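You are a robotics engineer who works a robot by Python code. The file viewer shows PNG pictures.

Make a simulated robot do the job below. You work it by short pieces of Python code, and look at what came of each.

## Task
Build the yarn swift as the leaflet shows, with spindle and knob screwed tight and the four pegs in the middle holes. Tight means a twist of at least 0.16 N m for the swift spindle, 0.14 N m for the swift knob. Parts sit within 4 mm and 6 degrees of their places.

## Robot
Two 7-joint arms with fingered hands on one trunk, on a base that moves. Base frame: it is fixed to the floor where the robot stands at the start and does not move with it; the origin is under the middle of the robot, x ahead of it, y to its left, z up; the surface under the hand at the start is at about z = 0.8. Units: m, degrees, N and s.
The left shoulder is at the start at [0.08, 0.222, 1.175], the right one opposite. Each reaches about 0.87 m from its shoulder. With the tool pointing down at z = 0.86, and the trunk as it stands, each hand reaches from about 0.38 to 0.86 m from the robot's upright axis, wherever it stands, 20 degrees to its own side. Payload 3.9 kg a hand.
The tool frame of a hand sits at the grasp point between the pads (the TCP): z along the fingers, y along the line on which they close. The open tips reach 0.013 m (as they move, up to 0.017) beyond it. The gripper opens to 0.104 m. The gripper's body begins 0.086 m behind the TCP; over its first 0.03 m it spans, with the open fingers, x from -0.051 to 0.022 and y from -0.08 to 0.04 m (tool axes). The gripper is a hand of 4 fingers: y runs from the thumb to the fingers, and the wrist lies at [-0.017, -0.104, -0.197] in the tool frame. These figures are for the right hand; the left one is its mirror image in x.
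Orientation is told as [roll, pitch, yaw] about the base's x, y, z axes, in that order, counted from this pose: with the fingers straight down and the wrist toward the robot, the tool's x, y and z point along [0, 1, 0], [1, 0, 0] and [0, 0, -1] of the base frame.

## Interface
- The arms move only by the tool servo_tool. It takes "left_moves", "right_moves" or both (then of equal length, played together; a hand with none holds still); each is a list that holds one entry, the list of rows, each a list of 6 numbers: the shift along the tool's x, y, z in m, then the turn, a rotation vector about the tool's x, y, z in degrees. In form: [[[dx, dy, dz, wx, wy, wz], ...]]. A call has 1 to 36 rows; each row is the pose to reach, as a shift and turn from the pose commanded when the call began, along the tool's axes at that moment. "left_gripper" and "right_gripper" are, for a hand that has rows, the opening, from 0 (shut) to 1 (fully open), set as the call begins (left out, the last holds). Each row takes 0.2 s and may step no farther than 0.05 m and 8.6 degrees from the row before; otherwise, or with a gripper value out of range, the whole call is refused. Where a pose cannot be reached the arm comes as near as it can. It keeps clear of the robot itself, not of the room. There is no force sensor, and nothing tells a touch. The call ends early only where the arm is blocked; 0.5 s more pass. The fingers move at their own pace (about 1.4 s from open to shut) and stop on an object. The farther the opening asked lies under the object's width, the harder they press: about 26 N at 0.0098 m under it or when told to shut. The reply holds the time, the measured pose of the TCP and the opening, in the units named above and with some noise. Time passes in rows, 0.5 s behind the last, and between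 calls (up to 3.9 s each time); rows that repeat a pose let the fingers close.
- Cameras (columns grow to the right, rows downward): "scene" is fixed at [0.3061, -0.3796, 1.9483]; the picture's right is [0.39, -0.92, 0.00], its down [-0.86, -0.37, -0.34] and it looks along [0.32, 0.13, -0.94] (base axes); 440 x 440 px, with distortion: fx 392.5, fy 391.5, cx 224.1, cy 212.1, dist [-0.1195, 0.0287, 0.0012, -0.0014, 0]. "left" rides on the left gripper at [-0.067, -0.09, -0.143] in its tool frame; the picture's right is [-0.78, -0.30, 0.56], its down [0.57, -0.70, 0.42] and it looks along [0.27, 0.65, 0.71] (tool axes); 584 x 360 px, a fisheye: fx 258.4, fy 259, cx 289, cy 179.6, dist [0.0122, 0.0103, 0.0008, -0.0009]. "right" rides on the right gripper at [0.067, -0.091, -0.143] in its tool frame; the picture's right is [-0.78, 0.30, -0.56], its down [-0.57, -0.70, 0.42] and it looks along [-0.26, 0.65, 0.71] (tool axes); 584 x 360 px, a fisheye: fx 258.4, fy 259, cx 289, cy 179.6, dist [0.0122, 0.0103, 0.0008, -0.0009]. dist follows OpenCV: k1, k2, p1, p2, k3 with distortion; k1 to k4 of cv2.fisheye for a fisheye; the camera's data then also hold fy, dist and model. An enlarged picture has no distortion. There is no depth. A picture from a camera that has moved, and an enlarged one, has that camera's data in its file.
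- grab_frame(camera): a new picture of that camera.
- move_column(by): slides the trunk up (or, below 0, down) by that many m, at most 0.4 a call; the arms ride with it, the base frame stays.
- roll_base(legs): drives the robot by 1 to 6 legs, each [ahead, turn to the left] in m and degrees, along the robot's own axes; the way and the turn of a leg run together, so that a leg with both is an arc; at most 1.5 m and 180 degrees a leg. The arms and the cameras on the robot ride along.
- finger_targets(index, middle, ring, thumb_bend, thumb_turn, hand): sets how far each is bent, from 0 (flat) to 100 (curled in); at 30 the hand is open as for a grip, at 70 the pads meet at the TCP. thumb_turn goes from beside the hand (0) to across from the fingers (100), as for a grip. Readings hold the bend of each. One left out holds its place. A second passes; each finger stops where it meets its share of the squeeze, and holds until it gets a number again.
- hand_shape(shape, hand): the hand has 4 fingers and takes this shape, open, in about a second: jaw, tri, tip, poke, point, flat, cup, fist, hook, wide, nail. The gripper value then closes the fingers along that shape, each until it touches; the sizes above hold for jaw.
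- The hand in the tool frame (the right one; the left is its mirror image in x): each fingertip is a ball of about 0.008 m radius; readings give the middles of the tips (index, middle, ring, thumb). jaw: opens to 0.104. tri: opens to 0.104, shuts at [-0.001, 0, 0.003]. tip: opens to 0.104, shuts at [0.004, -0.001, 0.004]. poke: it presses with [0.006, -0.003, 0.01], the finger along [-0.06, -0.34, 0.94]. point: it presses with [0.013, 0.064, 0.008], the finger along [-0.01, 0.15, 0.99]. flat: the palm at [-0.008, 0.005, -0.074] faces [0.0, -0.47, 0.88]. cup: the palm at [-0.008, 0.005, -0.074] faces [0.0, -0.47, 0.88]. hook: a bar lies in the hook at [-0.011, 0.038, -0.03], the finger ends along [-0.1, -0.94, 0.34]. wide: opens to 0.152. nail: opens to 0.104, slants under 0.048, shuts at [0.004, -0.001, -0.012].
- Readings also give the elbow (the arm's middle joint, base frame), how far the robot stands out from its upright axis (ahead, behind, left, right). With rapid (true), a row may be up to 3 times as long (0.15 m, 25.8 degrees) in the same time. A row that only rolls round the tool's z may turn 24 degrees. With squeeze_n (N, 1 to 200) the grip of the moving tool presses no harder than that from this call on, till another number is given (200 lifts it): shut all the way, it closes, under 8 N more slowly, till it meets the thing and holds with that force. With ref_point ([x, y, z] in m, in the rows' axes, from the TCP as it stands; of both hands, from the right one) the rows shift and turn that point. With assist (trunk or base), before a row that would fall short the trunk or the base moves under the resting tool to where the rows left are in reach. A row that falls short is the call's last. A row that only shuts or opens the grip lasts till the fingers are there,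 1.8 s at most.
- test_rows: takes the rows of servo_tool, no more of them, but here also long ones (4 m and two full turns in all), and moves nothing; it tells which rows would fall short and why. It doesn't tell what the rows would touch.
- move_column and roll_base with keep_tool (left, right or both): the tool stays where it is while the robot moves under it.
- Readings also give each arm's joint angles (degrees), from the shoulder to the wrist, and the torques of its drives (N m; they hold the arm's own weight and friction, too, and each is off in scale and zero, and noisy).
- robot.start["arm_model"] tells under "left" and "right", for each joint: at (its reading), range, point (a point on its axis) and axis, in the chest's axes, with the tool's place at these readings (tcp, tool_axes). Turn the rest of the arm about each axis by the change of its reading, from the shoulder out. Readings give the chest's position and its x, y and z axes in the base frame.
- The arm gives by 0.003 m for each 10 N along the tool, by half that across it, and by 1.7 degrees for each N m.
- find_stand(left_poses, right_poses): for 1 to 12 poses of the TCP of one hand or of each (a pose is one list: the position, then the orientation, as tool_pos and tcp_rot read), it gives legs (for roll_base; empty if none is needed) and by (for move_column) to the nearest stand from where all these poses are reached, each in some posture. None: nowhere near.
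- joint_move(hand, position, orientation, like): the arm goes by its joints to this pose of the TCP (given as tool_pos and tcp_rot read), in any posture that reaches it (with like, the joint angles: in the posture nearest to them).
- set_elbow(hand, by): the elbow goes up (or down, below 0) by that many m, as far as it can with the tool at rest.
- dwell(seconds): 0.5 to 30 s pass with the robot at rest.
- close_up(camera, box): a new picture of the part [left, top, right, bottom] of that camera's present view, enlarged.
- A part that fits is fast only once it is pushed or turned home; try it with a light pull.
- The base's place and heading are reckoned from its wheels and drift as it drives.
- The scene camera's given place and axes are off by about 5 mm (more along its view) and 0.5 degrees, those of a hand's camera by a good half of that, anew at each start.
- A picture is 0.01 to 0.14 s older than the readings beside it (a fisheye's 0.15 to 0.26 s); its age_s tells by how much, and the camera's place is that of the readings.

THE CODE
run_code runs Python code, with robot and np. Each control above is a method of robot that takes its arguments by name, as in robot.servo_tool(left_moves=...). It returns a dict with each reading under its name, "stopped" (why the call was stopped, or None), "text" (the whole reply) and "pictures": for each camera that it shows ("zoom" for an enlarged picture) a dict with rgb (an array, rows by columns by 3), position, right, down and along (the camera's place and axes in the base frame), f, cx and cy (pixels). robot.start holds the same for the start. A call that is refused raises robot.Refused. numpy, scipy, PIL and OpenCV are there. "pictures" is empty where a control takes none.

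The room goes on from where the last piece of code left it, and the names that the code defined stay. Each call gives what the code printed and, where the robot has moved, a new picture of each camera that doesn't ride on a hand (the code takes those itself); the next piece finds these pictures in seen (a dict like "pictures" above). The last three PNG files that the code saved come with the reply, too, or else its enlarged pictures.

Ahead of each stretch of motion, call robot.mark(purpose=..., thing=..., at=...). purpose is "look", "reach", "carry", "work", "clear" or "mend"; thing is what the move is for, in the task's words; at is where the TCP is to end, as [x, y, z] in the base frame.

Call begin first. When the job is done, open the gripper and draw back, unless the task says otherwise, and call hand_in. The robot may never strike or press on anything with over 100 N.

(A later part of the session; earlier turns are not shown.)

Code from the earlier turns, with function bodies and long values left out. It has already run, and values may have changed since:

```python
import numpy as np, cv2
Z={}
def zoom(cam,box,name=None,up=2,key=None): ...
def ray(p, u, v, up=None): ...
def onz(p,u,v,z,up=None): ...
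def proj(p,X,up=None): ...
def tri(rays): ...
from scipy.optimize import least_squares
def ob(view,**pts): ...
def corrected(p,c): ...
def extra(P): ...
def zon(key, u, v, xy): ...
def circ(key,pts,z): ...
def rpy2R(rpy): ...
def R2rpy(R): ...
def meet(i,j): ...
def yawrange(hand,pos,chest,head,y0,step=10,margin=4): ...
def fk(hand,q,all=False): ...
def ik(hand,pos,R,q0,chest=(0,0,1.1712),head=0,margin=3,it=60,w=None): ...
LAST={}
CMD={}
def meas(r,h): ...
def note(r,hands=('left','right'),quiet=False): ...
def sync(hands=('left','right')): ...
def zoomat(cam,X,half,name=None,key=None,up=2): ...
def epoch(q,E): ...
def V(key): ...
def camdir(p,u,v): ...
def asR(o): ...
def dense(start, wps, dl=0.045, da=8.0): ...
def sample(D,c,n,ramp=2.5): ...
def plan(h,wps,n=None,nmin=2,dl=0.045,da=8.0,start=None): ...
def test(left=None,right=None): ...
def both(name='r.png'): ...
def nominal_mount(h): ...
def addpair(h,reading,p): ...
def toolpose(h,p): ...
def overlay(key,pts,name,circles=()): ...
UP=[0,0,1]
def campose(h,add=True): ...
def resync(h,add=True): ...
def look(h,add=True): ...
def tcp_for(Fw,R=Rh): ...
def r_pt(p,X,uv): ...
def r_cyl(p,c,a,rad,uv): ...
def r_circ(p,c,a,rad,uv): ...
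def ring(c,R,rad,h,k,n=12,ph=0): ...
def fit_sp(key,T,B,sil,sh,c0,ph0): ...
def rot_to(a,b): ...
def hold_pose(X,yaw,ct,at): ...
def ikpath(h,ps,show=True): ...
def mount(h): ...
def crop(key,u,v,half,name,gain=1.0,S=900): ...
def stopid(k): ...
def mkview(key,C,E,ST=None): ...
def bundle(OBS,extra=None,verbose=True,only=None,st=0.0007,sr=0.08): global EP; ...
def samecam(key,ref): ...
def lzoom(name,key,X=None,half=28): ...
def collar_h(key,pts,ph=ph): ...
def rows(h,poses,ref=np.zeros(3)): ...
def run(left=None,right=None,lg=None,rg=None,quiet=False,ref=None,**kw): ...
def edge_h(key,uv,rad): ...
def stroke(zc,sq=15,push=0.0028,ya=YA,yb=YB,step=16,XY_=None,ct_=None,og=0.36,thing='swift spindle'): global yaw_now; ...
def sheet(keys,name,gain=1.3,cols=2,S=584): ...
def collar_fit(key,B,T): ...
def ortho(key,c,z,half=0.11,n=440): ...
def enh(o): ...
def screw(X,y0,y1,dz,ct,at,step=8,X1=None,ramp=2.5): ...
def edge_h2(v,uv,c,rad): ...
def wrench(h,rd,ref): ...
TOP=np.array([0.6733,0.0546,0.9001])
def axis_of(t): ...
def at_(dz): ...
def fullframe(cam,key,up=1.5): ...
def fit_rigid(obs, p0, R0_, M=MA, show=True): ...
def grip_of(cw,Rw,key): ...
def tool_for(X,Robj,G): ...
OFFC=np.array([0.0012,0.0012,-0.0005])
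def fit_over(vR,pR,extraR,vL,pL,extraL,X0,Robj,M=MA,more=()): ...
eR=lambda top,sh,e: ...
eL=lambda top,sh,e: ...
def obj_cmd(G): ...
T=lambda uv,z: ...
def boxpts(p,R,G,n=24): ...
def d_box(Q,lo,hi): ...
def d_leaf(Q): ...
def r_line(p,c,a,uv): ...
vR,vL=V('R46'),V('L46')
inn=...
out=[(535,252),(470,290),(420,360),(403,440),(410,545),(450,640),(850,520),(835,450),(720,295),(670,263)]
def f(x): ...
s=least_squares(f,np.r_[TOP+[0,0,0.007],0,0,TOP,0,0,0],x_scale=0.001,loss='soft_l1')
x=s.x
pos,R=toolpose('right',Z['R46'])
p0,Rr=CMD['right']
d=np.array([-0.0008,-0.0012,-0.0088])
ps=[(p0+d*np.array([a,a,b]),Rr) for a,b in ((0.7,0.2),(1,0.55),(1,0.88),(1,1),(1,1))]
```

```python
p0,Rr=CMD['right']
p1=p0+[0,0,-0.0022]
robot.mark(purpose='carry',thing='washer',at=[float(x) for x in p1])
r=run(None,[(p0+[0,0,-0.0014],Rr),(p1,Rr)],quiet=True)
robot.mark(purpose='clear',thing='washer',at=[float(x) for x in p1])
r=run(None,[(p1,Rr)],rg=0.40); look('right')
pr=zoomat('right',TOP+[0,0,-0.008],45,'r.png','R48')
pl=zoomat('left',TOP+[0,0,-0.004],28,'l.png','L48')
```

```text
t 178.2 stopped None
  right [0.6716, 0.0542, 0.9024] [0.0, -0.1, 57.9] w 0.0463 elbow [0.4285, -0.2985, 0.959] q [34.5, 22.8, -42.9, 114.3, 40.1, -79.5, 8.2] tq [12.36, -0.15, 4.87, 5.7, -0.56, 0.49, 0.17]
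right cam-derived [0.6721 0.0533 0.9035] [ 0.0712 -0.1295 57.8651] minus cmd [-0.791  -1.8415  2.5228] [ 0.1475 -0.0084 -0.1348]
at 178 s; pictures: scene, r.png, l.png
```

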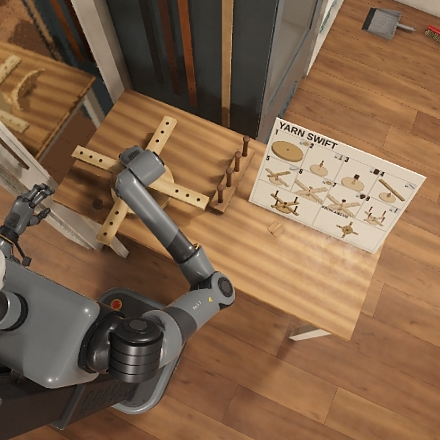

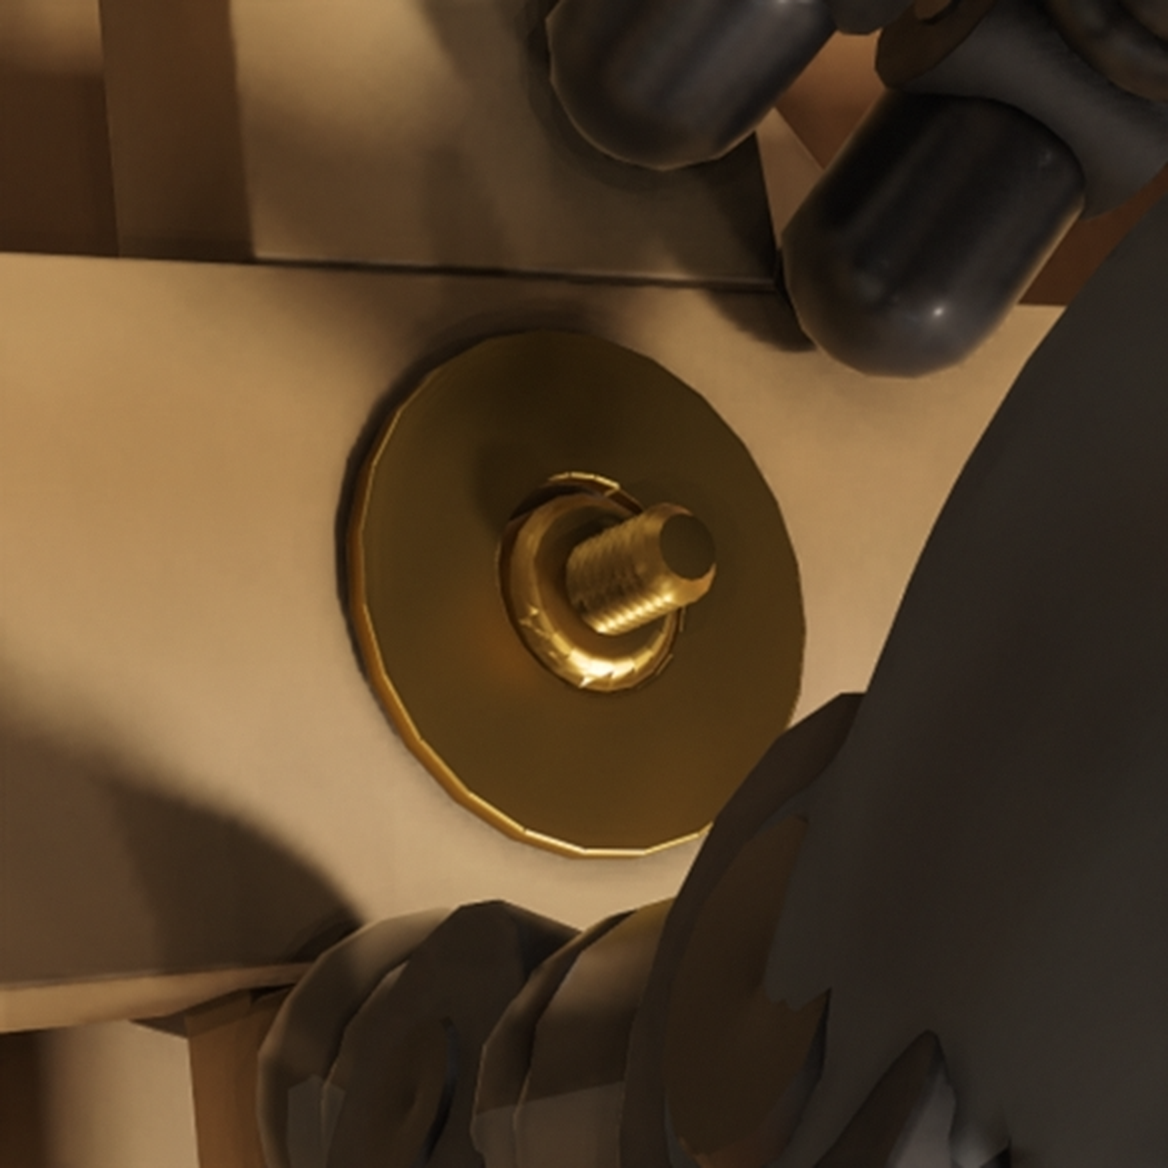

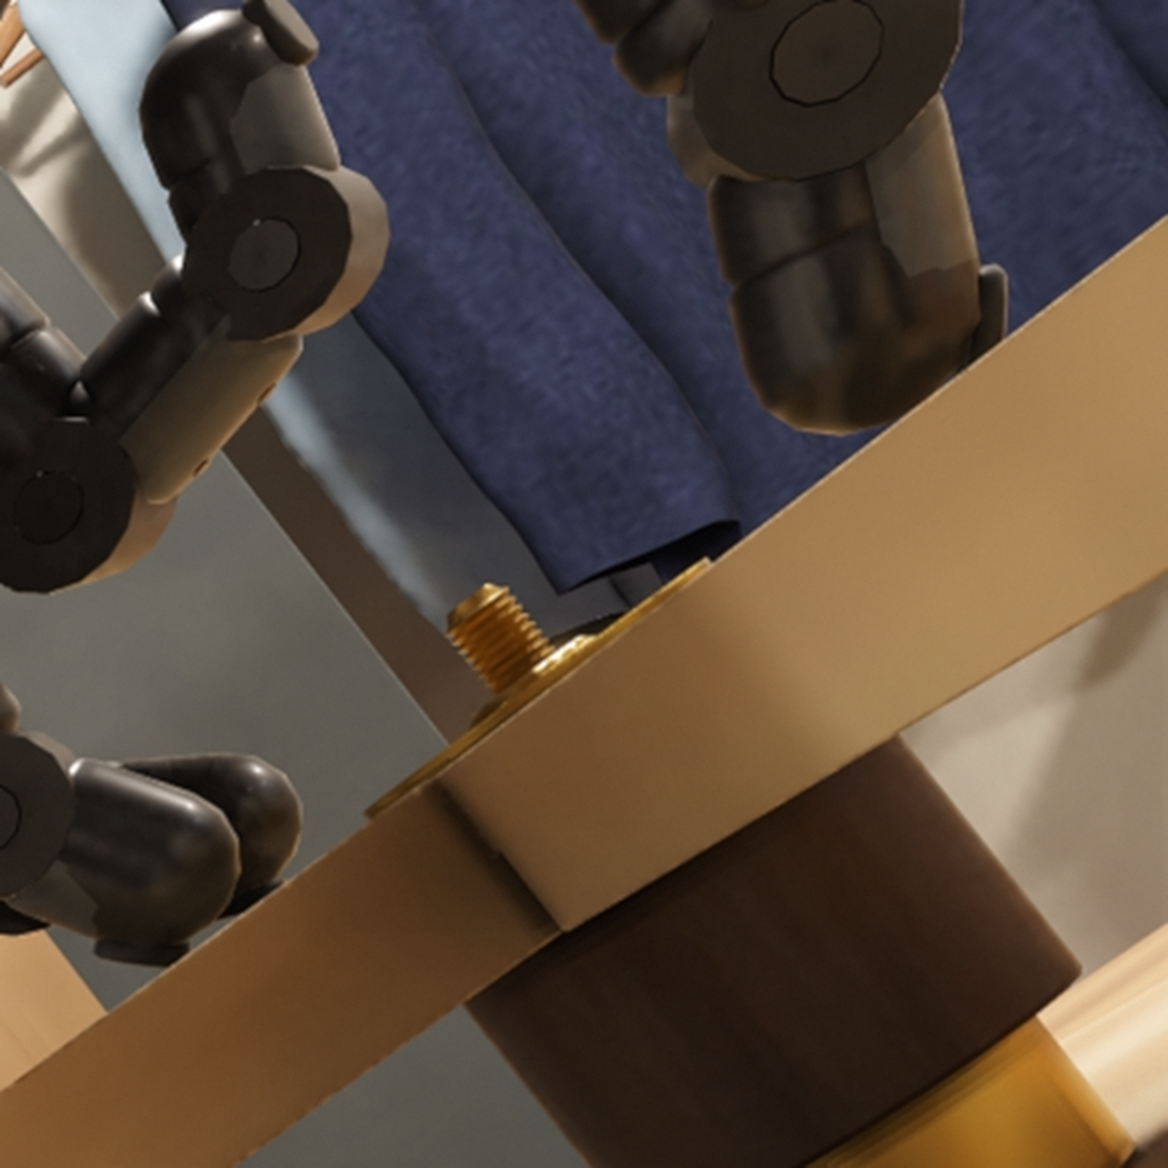

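```python
K0=np.array([0.5586,0.1522,0.825])
pl=zoomat('left',K0-[0,0,0.01],30,'l.png','L48k')
ps_=zoomat('scene',K0,16,'s.png','S48k')
pr=zoomat('right',K0-[0,0,0.01],26,'r.png','R48k')
print(V('L48k')['position'],V('R48k')['position'])
```

```text
[0.3282 0.2299 0.8854] [0.5663 0.0141 1.0476]
at 178 s; pictures: l.png, s.png, r.png
```

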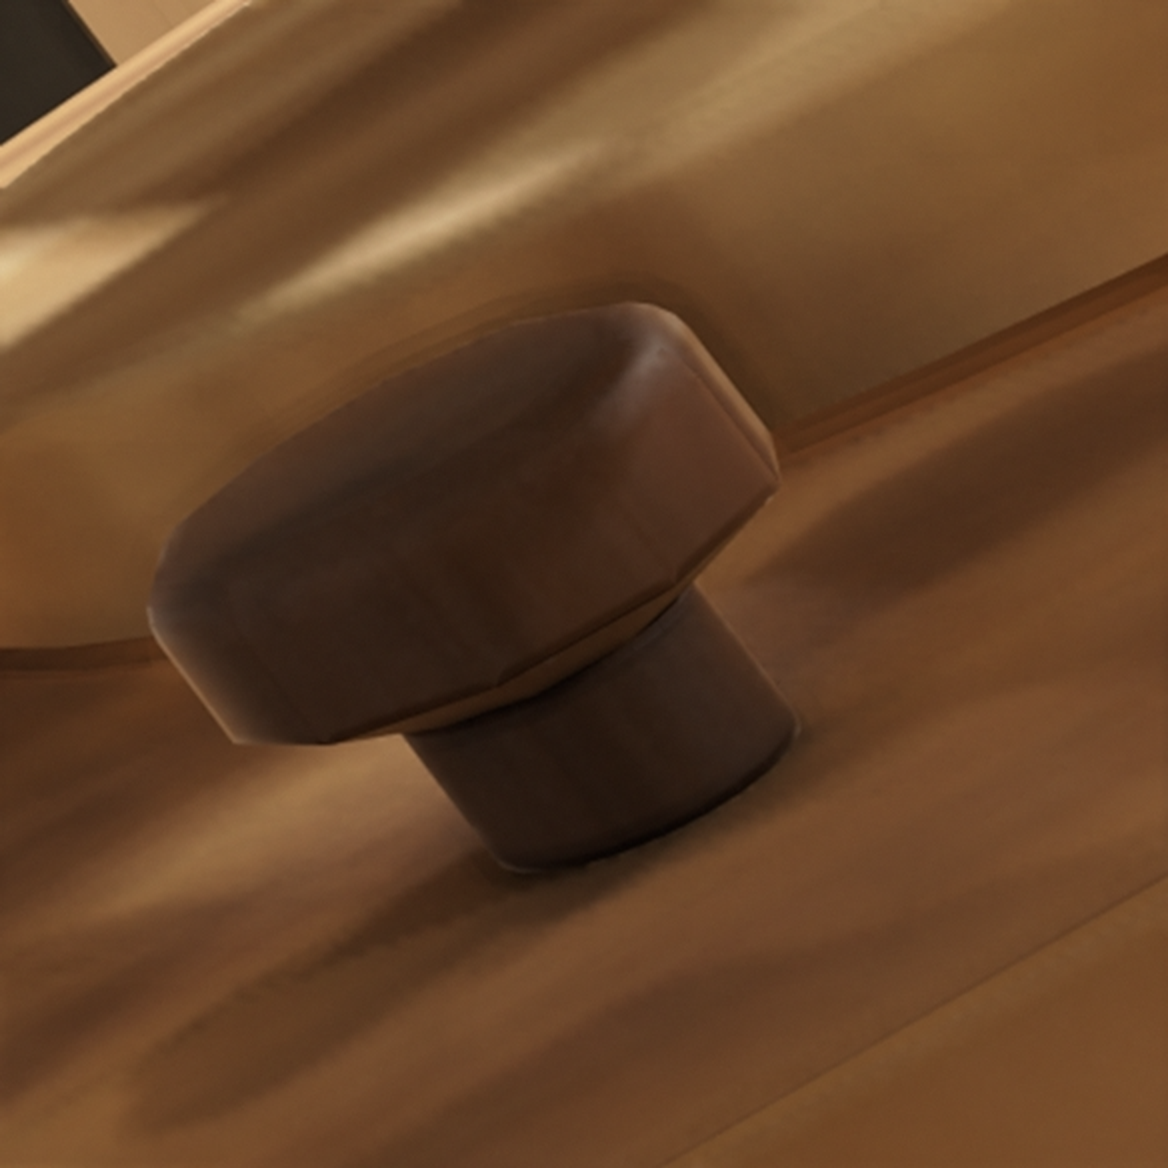

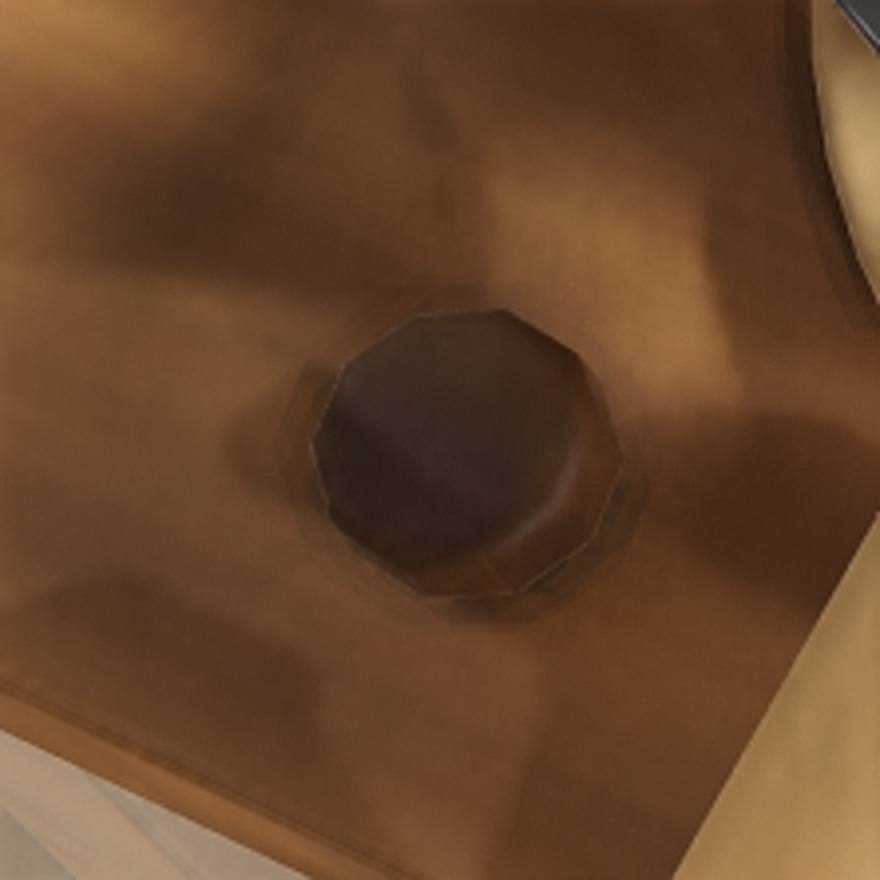

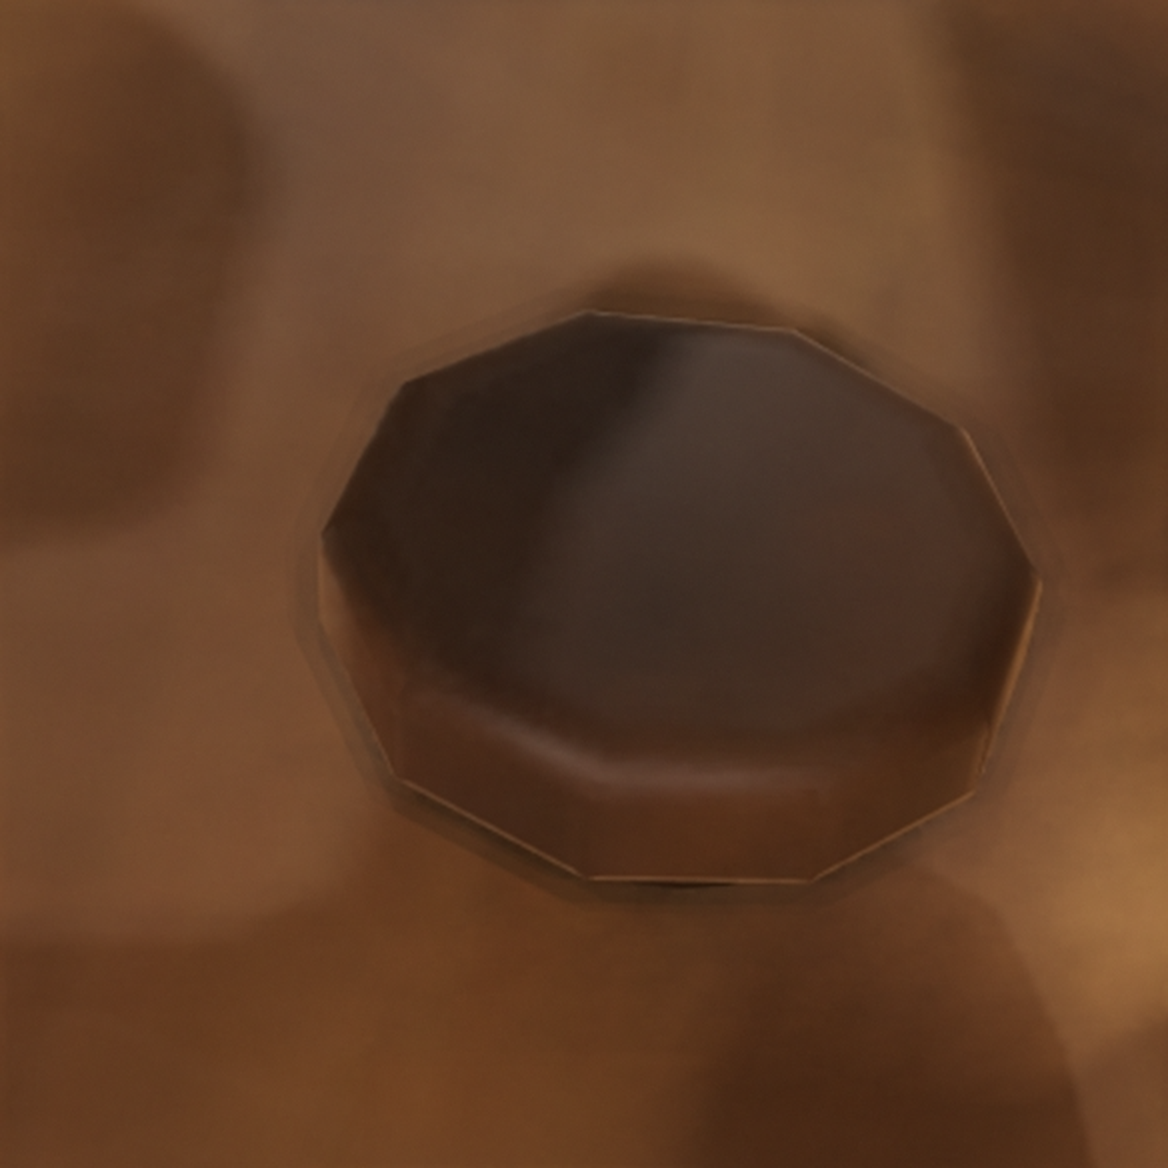

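```python
vR,vL,vS=V('R48k'),V('L48k'),V('S48k')
topR=[(323,528),(402,383),(592,311),(793,329),(963,430),(1041,580)]; botR=[(395,777),(588,878),(812,881),(975,793)]
topS=[(311,447),(341,367),(420,315),(501,309),(575,351)]; botS=[(624,460),(590,545),(512,593),(427,596)]
def f(x):
    c=x[:2]; zt,zb,rh,rn,z0=x[2:7]; o=[]
    for q in topR: o+=r_circ(vR,np.r_[c,zt],UP,rh,q)
    for q in botR: o+=r_circ(vR,np.r_[c,zb],UP,rh,q)
    cs=c+x[7:9]
    for q in topS: o+=r_circ(vS,np.r_[cs,zt],UP,rh,q)
    for q in botS: o+=r_circ(vS,np.r_[cs,zb],UP,rh,q)
    dl=x[9:12]
    for q in [(410,742),(495,858),(700,592),(795,715)]: o+=r_cyl(vL,np.r_[c,0.81]+dl,UP,rn,q)
    for q in [(530,872),(600,858),(700,818),(770,768)]: o+=r_circ(vL,np.r_[c,z0]+dl,UP,rn,q)
    for q in [(235,742),(325,742),(497,683),(678,582),(780,485)]: o+=r_circ(vL,np.r_[c,zb]+dl,UP,rh,q)
    for q in [(148,610),(668,312)]: o+=r_circ(vL,np.r_[c,zt]+dl,UP,rh,q)
    return np.r_[np.array(o)/0.15,x[7:9]/0.001,dl/0.001,(z0-0.8005)/0.001]
s=least_squares(f,np.r_[K0[:2],0.823,0.815,0.018,0.009,0.8,np.zeros(5)],x_scale=0.001,loss='soft_l1'); x=s.x
print(np.round(s.fun,1)); print(x[:7],x[7:]*1000)
KC=x[:2].copy()
ang=[np.degrees(np.arctan2(*(onz(vR,*q,x[2])[:2]-KC)[::-1])) for q in topR]; print('vertex az',np.round(ang,1))
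print('top of dome',zon('L48k',405,440,KC+x[9:11]))
```

```text
[-0.4  0.   0.6  1.4 -0.4 -0.1  0.8  0.2  0.3  0.7 -0.1  1.3 -0.7 -0.8
 -0.3  0.   1.1 -1.  -0.9 -0.2  0.6 -0.4 -0.   0.3 -0.4  0.4 -0.2  0.4
 -0.7 -0.2  0.4 -0.2 -2.3  0.2 -2.   1.8  0.7  3.1 -0.3 -0.2]
[0.5609 0.1502 0.8245 0.8153 0.0168 0.0088 0.8003] [-1.9717  1.7749  0.7376  3.1075 -0.2652]
vertex az [-173.7  150.4  113.9   80.9   45.4    7.8]
top of dome (np.float64(0.8261), np.float64(0.0011))
at 178 s; pictures: none, as the robot has not moved
```

```python
p0,Rr=CMD['right']
Rk=asR(50); ck=np.array([-0.001,0.0,0.0])
GK=np.array([0.5607,0.1508,0.8232])-Rk@ck+[0.0005,0.0005,0.0003]
first=[(p0+[0,0,0.006],Rr),(p0+[-0.002,0.002,0.02],Rr)]
path=first+plan('right',[([0.65,0.075,0.937],56),([0.59,0.128,0.93],52),(GK+[0.003,-0.002,0.07],50),(GK+[0,0,0.03],50),(GK+[0,0,0.004],50)],start=first[-1],dl=0.036)+[(GK,Rk),(GK,Rk)]
for q in path: print(np.round(q[0],4),np.round(R2rpy(q[1]),1))
t=test(None,path)
```

```text
[0.6729 0.0551 0.907 ] [ 0.  0. 58.]
[0.6709 0.0571 0.921 ] [ 0.  0. 58.]
[0.6657 0.0615 0.9273] [ 0.   0.  57.4]
[0.6507 0.0744 0.937 ] [ 0.   0.  56.1]
[0.6255 0.0967 0.9357] [ 0.   0.  54.3]
[0.6005 0.1189 0.9324] [ 0.   0.  52.7]
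[0.5771 0.1388 0.9204] [ 0.  0. 51.]
[0.5633 0.15   0.8926] [ 0.  0. 50.]
[0.5605 0.1519 0.8591] [ 0.  0. 50.]
[0.5604 0.1519 0.8368] [ 0.  0. 50.]
[0.5604 0.1519 0.8275] [ 0.  0. 50.]
[0.5604 0.1519 0.8235] [ 0.  0. 50.]
[0.5604 0.1519 0.8235] [ 0.  0. 50.]
TEST every row is in reach
right fingertips at the last pose, as now bent (base frame): [[0.573, 0.182, 0.82], [0.586, 0.165, 0.82], [0.578, 0.126, 0.879], [0.539, 0.126, 0.822]]
at 178 s; pictures: scene
```

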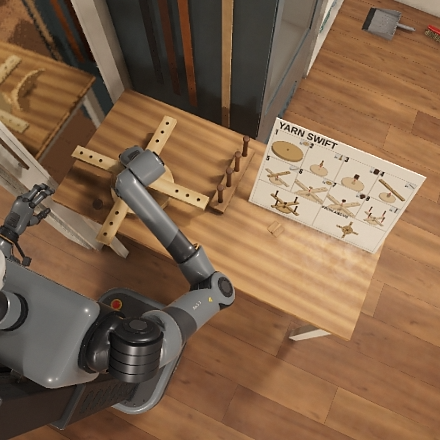

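```python
_=ikpath('right',path[::3])
robot.mark(purpose='reach',thing='swift knob',at=[float(x) for x in GK])
r=run(None,path,rg=0.48); look('right'); print(r['right_fingertips'])
pr=zoomat('right',np.r_[KC,0.822],50,'r.png','R49')
pl=zoomat('left',np.r_[KC,0.822],45,'l.png','L49')
```

```text
[0.6729 0.0551 0.907 ] [ 0.  0. 58.] [ 35.  23. -43. 115.  41. -80.   8.] 0.04 [ 0.4345 -0.2966  0.9632]
[0.6507 0.0744 0.937 ] [ 0.  0. 56.] [ 37.  20. -44. 118.  38. -85.  15.] 0.02 [ 0.4426 -0.2828  0.9659]
[0.5771 0.1388 0.9204] [ 0.  0. 51.] [ 36.  13. -57. 121.  23. -88.  31.] 0.0 [ 0.4304 -0.2444  0.9483]
[0.5604 0.1519 0.8368] [ 0.  0. 50.] [ 29.  14. -66. 115.  14. -77.  33.] 0.0 [ 0.3998 -0.2541  0.9282]
[0.5604 0.1519 0.8235] [ 0.  0. 50.] [ 28.  14. -67. 113.  13. -75.  33.] 0.0 [ 0.396  -0.2562  0.9262]
t 180.9 stopped None
  right [0.5586, 0.1504, 0.8247] [0.0, 0.0, 50.3] w 0.0486 elbow [0.3961, -0.258, 0.9258] q [28.5, 14.5, -67.1, 113.6, 12.8, -75.5, 33.1] tq [10.05, -4.02, 4.66, 7.91, -1.07, 0.81, 0.22]
right cam-derived [0.559  0.1513 0.8242] [-0.0613 -0.0314 50.2025] minus cmd [-1.4425 -0.6493  0.7217] [-0.0152 -0.0672  0.2025]
[[0.0095, 0.0329, 0.0042], [-0.0111, 0.0331, 0.0042], [-0.0304, -0.0065, -0.0537], [-0.0001, -0.0338, 0.0028]]
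at 181 s; pictures: scene, r.png, l.png
```

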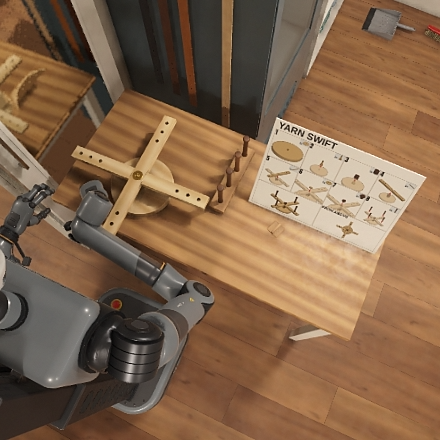

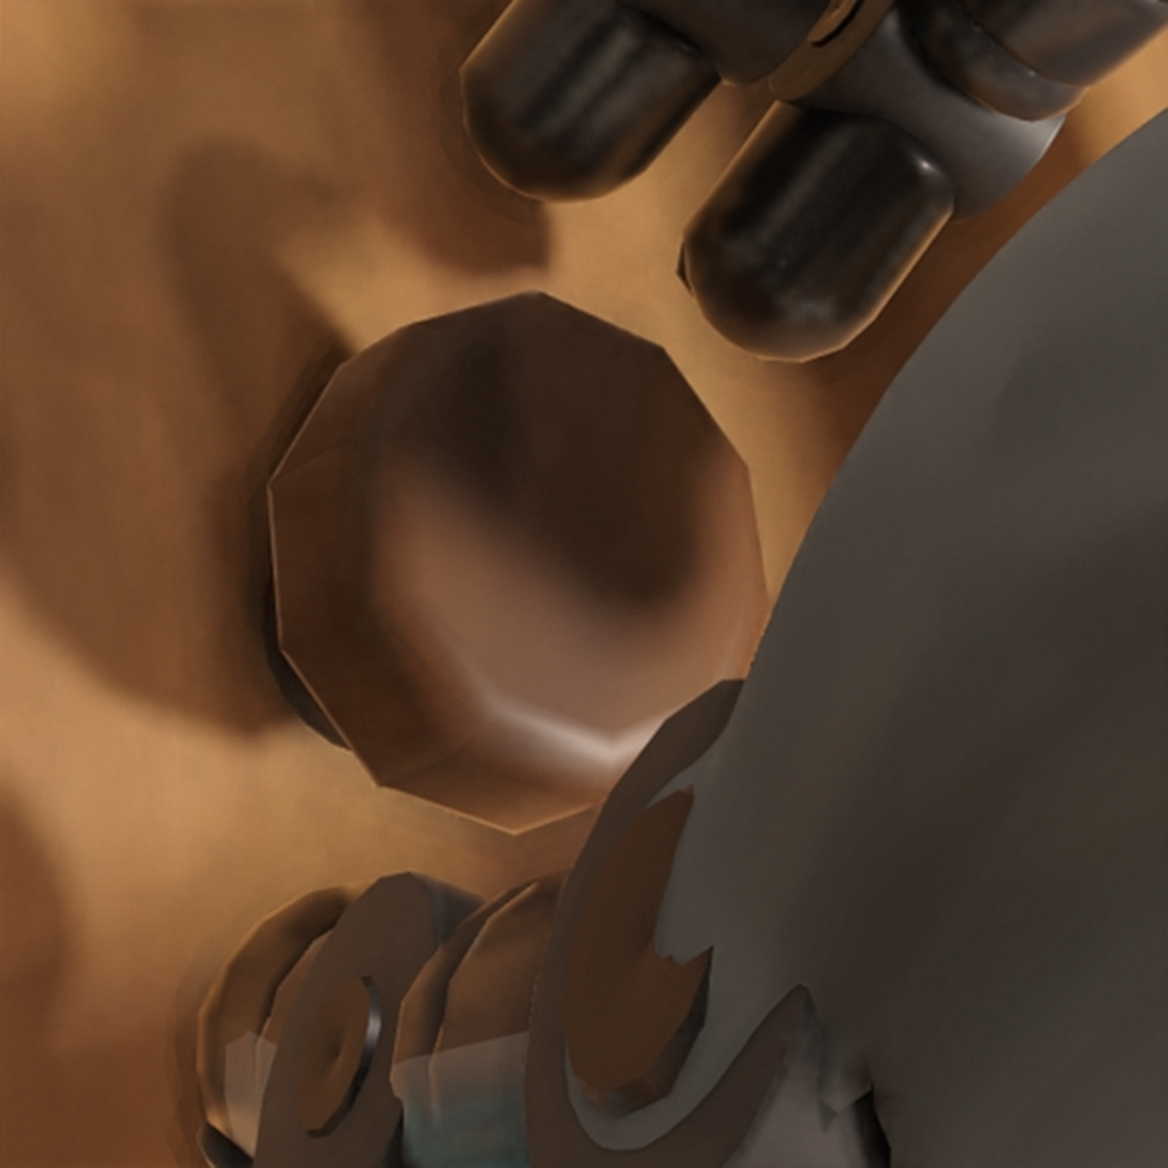

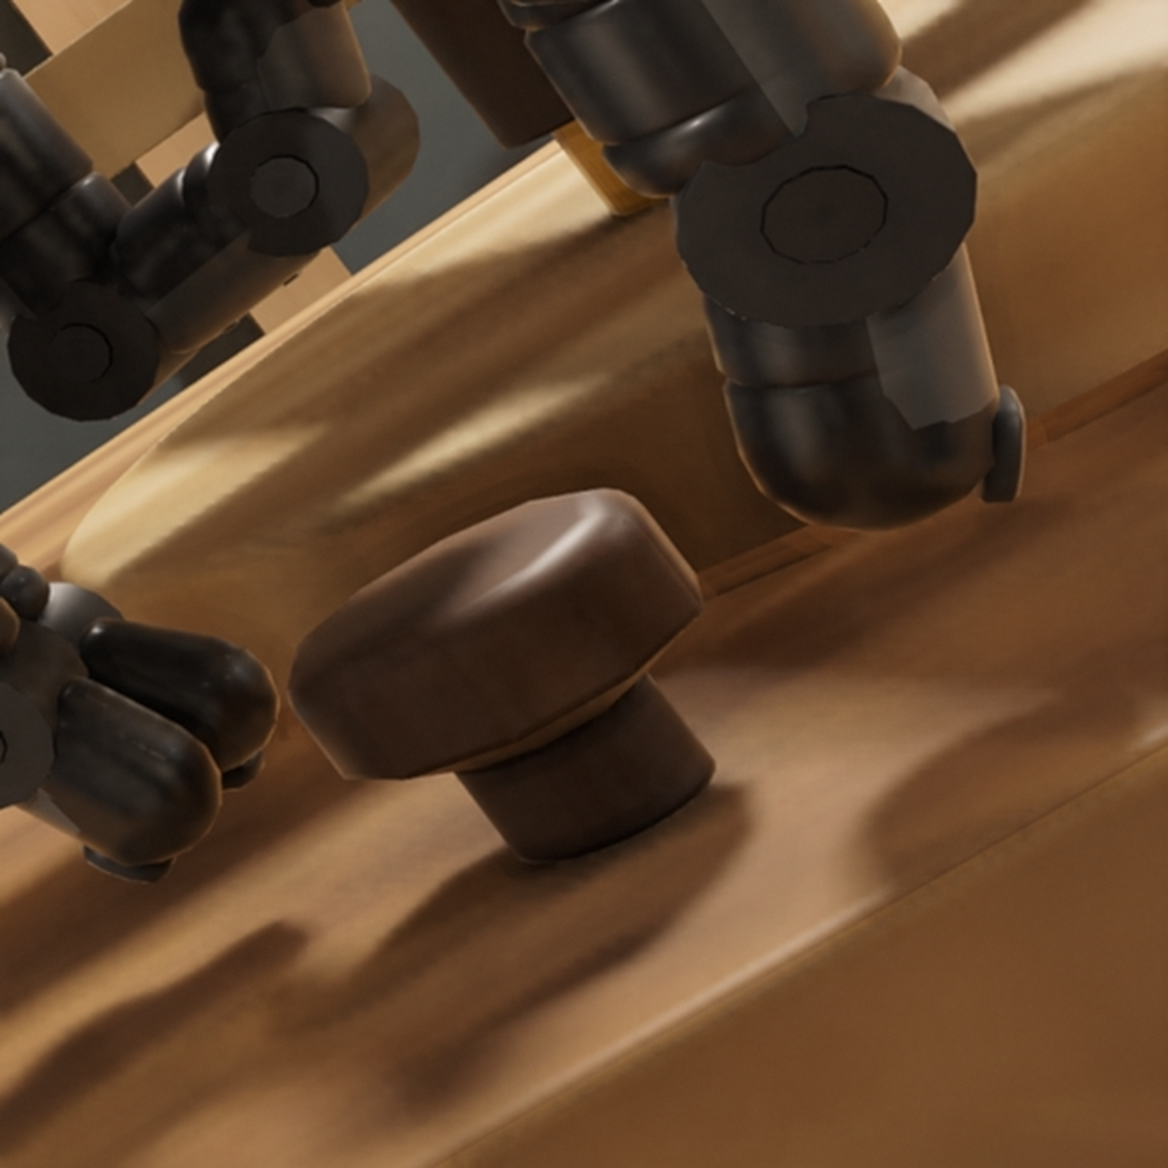

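```python
def fit_knob(kR,topR,botR,kL=None,extraL=None,x0=None,tilt=False):
    vR=V(kR)
    def f(x):
        c=x[:3]; a=np.r_[x[3:5],1]; a/=np.linalg.norm(a); o=[]
        for q in topR: o+=r_circ(vR,c+a*0.0046,a,0.0168,q)
        for q in botR: o+=r_circ(vR,c-a*0.0046,a,0.0168,q)
        if extraL: o+=extraL(c+x[5:8],a)
        return np.r_[np.array(o)/0.15,x[3:5]/(0.1 if tilt else 0.002),x[5:8]/0.0015]
    s=least_squares(f,np.r_[x0,0,0,0,0,0],x_scale=0.001,loss='soft_l1'); x=s.x
    pos,R=toolpose('right',Z[kR]); a=np.r_[x[3:5],1]; a/=np.linalg.norm(a)
    print('res',np.round(s.fun,1)); print('head centre',x[:3],'tilt',np.degrees(x[3:5]),'dl',x[5:8]*1000,'in tool',R.T@(x[:3]-pos),R.T@a)
    return x[:3],a,R.T@(x[:3]-pos),R.T@a
c,a,ct_,at_=fit_knob('R49',[(403,328),(537,291),(664,348),(748,466),(768,615)],[(339,367),(268,488),(280,650),(378,784),(514,833)],x0=np.r_[KC,0.82])
pos,R=toolpose('right',Z['R49']); ft=np.array(LAST['right_fingertips'])
overlay('L49',[c],'o.png',circles=[(pos+R@f,None,0.008) for f in ft[[0,1,3]]]+[(c+[0,0,s*0.0046],[0,0,1],0.0168) for s in(-1,1)])
```

```text
res [ 0.1 -1.4  0.6  1.2 -0.8 -0.1 -0.   0.6 -0.3 -0.1 -0.1 -0.   0.   0.
  0. ]
head centre [0.5594 0.1517 0.8178] tilt [-0.0109 -0.0034] dl [0. 0. 0.] in tool [-0.0001  0.0005  0.0064] [-0.001   0.0004 -1.    ]
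at 181 s; pictures: o.png
```

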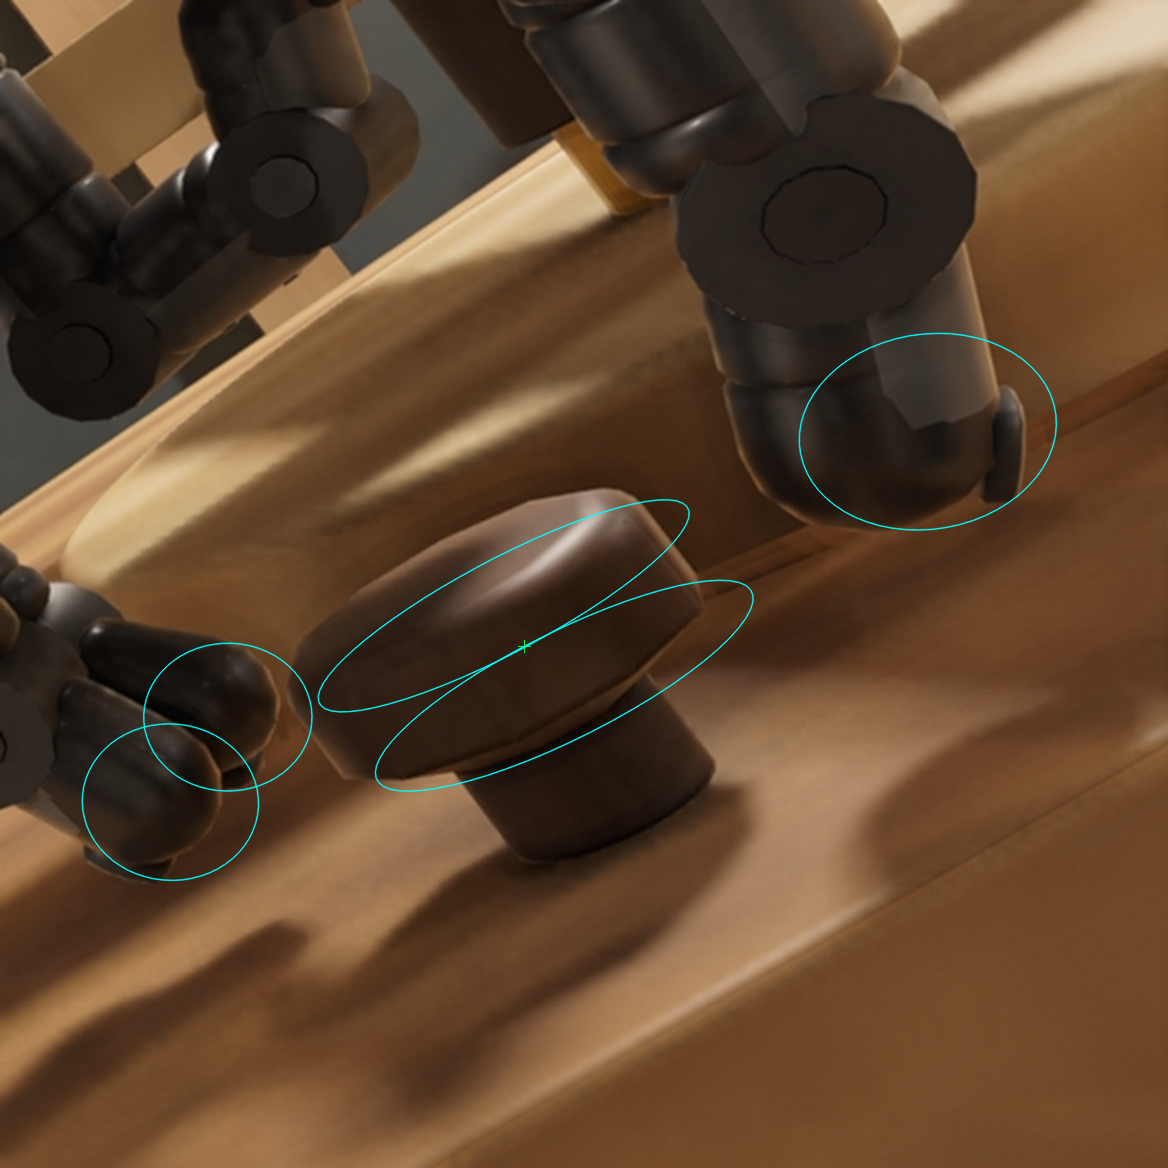

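```python
p0,Rr=CMD['right']; p1=p0+Rr@np.array([0.0005,0,0.0021])
robot.mark(purpose='reach',thing='swift knob',at=[float(x) for x in p1])
r=run(None,[(p1,Rr),(p1,Rr),(p1,Rr)],rg=0,squeeze_n=14); print(r['right_fingertips']); look('right')
pr=zoomat('right',np.r_[KC,0.822],50,'r.png','R50')
pl=zoomat('left',np.r_[KC,0.822],45,'l.png','L50')
```

```text
t 182.0 stopped None
  right [0.5587, 0.1519, 0.8228] [0.0, 0.0, 50.3] w 0.0291 elbow [0.393, -0.259, 0.9253] q [28.4, 14.5, -67.2, 113.4, 12.6, -75.1, 33.1] tq [10.73, -4.53, 4.82, 7.79, -0.92, 0.62, 0.22]
[[0.0084, 0.0206, 0.0037], [-0.0116, 0.0203, 0.004], [-0.0304, -0.0065, -0.0537], [0.0001, -0.0238, 0.0033]]
right cam-derived [0.5586 0.1512 0.8218] [-0.0836 -0.0308 50.2576] minus cmd [-1.4437 -1.1017  0.4469] [-0.03   -0.0839  0.2576]
at 182 s; pictures: scene, r.png, l.png
```

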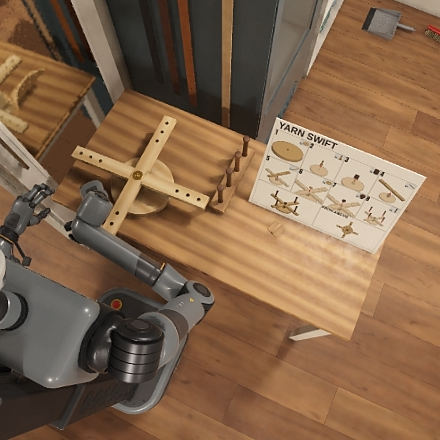

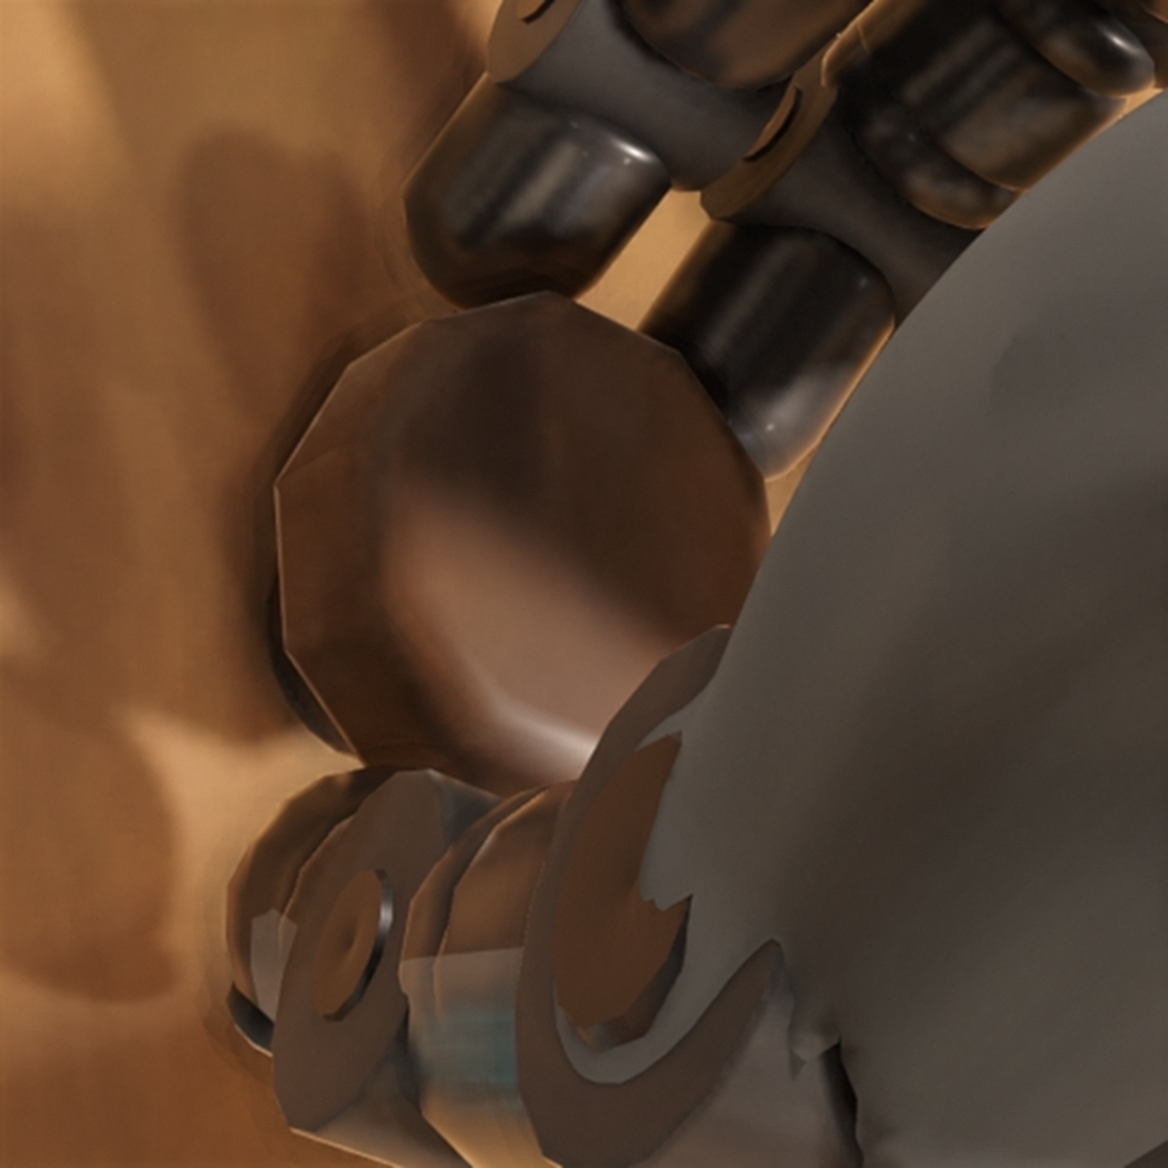

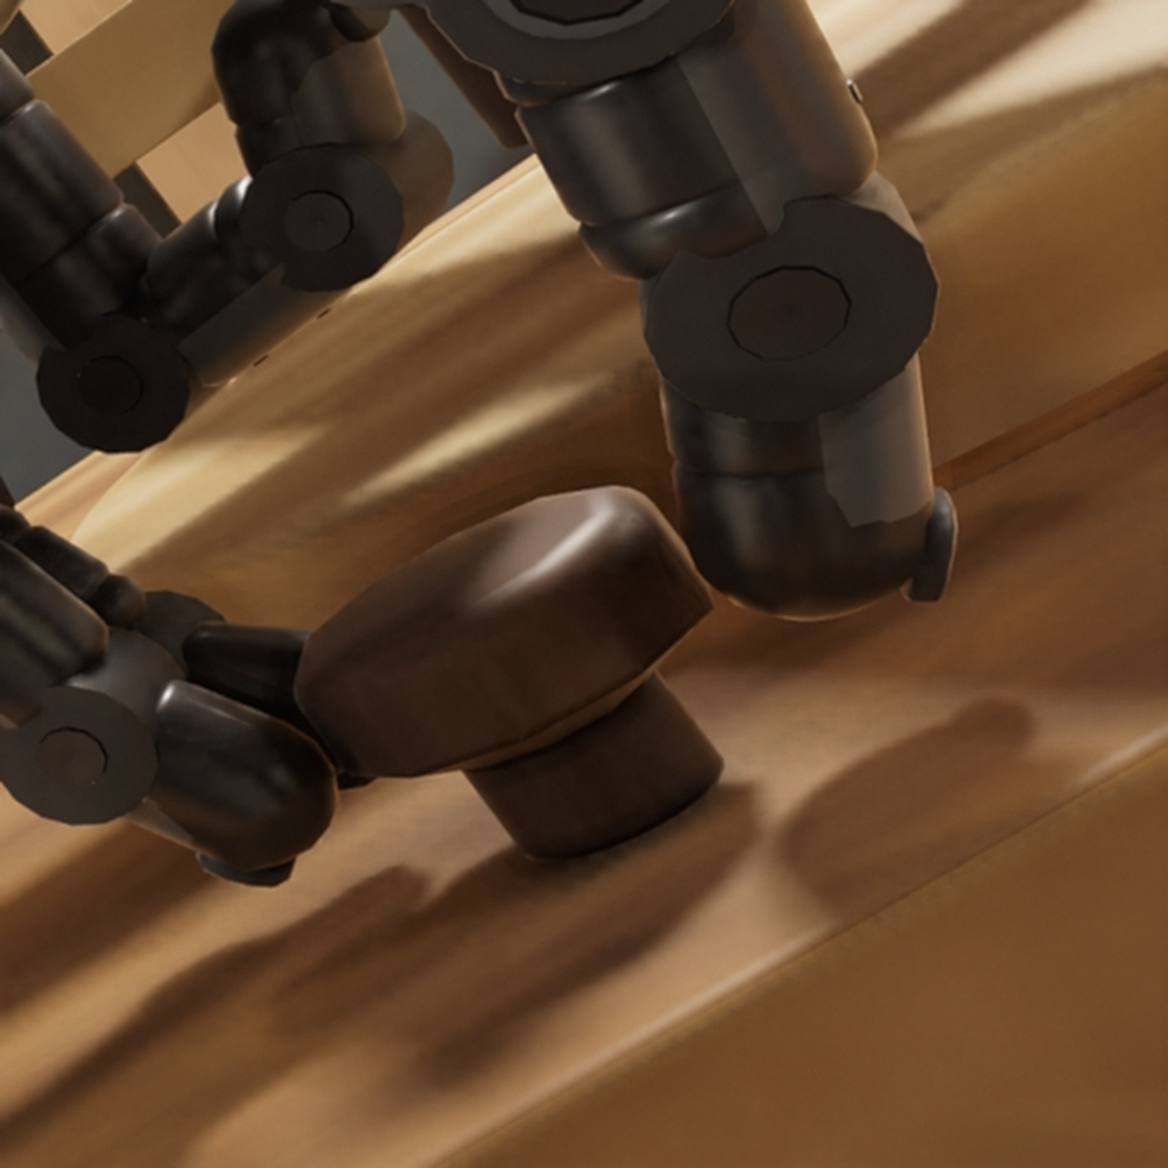

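```python
c,a,ck1,ak1=fit_knob('R50',[(418,323),(548,291),(678,352),(763,480)],[(347,367),(275,487),(285,648)],x0=np.r_[KC,0.82])
p0,Rr=CMD['right']
ckb=np.array([-0.0005,-0.0005,0.0231])    # knob's bottom centre in the tool
Xk=np.array([TOP[0],TOP[1],0.906])+OFFC
pe,Re=hold_pose(Xk,165,ckb,[0,0,-1])
first=[(p0+[0,0,0.004],Rr),(p0+[0,0,0.018],Rr),(p0+[0,0,0.045],Rr)]
path=first+plan('right',[(p0+[0.001,0,0.09],56),(p0+[0.015,-0.012,0.118],75),([0.63,0.095,0.948],120),(pe+[-0.006,0.006,0.012],152),(pe+[0,0,0.002],163)],start=first[-1],dl=0.036,da=8.3)+[(pe,Re),(pe,Re)]
for q in path: print(np.round(q[0],4),np.round(R2rpy(q[1]),1))
t=test(None,path)
_=ikpath('right',path[::3])
```

```text
res [ 0.3 -1.   0.5 -0.   0.2 -0.1 -0.1 -0.   0.   0.   0.   0. ]
head centre [0.5584 0.1507 0.82  ] tilt [-0.0025  0.0014] dl [0. 0. 0.] in tool [-0.0002 -0.0005  0.0019] [-0.0014  0.0005 -1.    ]
[0.5601 0.1523 0.8254] [ 0.  0. 50.]
[0.5601 0.1523 0.8394] [ 0.  0. 50.]
[0.5601 0.1523 0.8664] [ 0.  0. 50.]
[0.5601 0.1523 0.8758] [ 0.   0.  50.7]
[0.5605 0.1523 0.8986] [ 0.   0.  53.3]
[0.5635 0.1505 0.9235] [ 0.   0.  60.8]
[0.5696 0.145  0.9349] [ 0.   0.  68.7]
[0.5765 0.139  0.94  ] [ 0.   0.  76.6]
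[0.5848 0.1322 0.9427] [ 0.   0.  84.5]
[0.5944 0.1244 0.9447] [ 0.   0.  92.4]
[0.6046 0.1161 0.9463] [  0.    0.  100.3]
[0.615  0.1075 0.9473] [  0.    0.  108.2]
[0.6252 0.0991 0.9479] [  0.    0.  116.1]
[0.635  0.0907 0.9479] [  0.   0. 124.]
[0.6453 0.0818 0.9468] [  0.    0.  131.9]
[0.6554 0.0728 0.945 ] [  0.    0.  139.8]
[0.6643 0.0648 0.9424] [  0.    0.  147.7]
[0.6703 0.0591 0.9384] [  0.    0.  155.6]
[0.6731 0.0563 0.9332] [  0.    0.  160.8]
[0.6739 0.0554 0.9306] [  0.   0. 163.]
[0.6739 0.0554 0.9286] [  0.   0. 165.]
[0.6739 0.0554 0.9286] [  0.   0. 165.]
TEST every row is in reach
right fingertips at the last pose, as now bent (base frame): [[0.651, 0.051, 0.925], [0.657, 0.07, 0.925], [0.688, 0.082, 0.983], [0.697, 0.048, 0.926]]
[0.5601 0.1523 0.8254] [ 0.  0. 50.] [ 29.  14. -67. 114.  13. -76.  33.] 0.02 [ 0.3965 -0.2557  0.9264]
[0.5601 0.1523 0.8758] [ 0.  0. 51.] [ 32.  13. -63. 118.  17. -83.  33.] 0.03 [ 0.4126 -0.2463  0.9355]
[0.5696 0.145  0.9349] [ 0.  0. 69.] [ 40.  15. -54. 121.  38. -85.  16.] 0.01 [ 0.4489 -0.251   0.9648]
[0.5944 0.1244 0.9447] [ 0.  0. 92.] [ 45.  19. -46. 115.  63. -84. -12.] 0.08 [ 0.4731 -0.2652  0.9927]
[0.6252 0.0991 0.9479] [  0.   0. 116.] [ 52.  19. -41. 102.  82. -90. -40.] 0.1 [ 0.4975 -0.2601  1.0241]
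[0.6554 0.0728 0.945 ] [  0.   0. 140.] [  60.   17.  -41.   85.   93. -102.  -67.] 0.04 [ 0.5186 -0.2382  1.0572]
[0.6731 0.0563 0.9332] [  0.   0. 161.] [  67.   13.  -44.   72.   96. -112.  -90.] 0.0 [ 0.5297 -0.2091  1.0819]
[0.6739 0.0554 0.9286] [  0.   0. 165.] [  69.   13.  -47.   69.   98. -112.  -95.] 0.0 [ 0.5328 -0.2058  1.0908]
at 182 s; pictures: scene
```

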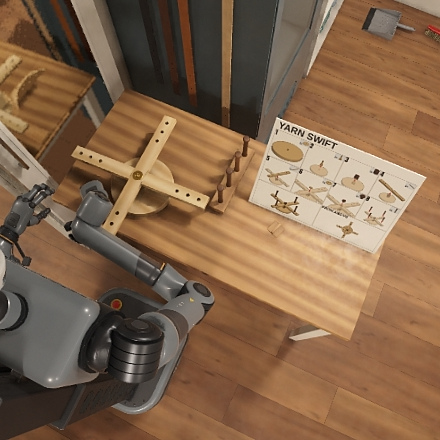

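```python
robot.mark(purpose='carry',thing='swift knob',at=[float(x) for x in pe])
r=run(None,path); print(r['right_fingertips']); look('right')
BASE_K=dict(LAST)
pr=zoomat('right',TOP+[0,0,0.01],55,'r.png','R51')
pl=zoomat('left',TOP+[0,0,0.01],28,'l.png','L51')
p=zoomat('scene',TOP,22,'s.png','S51')
```

```text
t 186.7 stopped None
  right [0.6739, 0.0549, 0.9289] [0.0, -0.3, 164.6] w 0.0249 elbow [0.5402, -0.2165, 1.117] q [74.2, 17.6, -56.1, 69.0, 107.6, -106.0, -96.3] tq [18.4, 2.97, 7.69, 3.52, -0.02, -0.02, 0.25]
[[0.009, 0.02, 0.0035], [-0.0116, 0.0189, 0.004], [-0.0297, -0.0054, -0.0641], [-0.0003, -0.0218, 0.0028]]
right cam-derived [0.6719 0.0548 0.9293] [  0.0263  -0.3282 164.7462] minus cmd [-1.9607 -0.6133  0.693 ] [ 0.0603  0.3237 -0.2537]
at 187 s; pictures: scene, r.png, l.png, s.png
```

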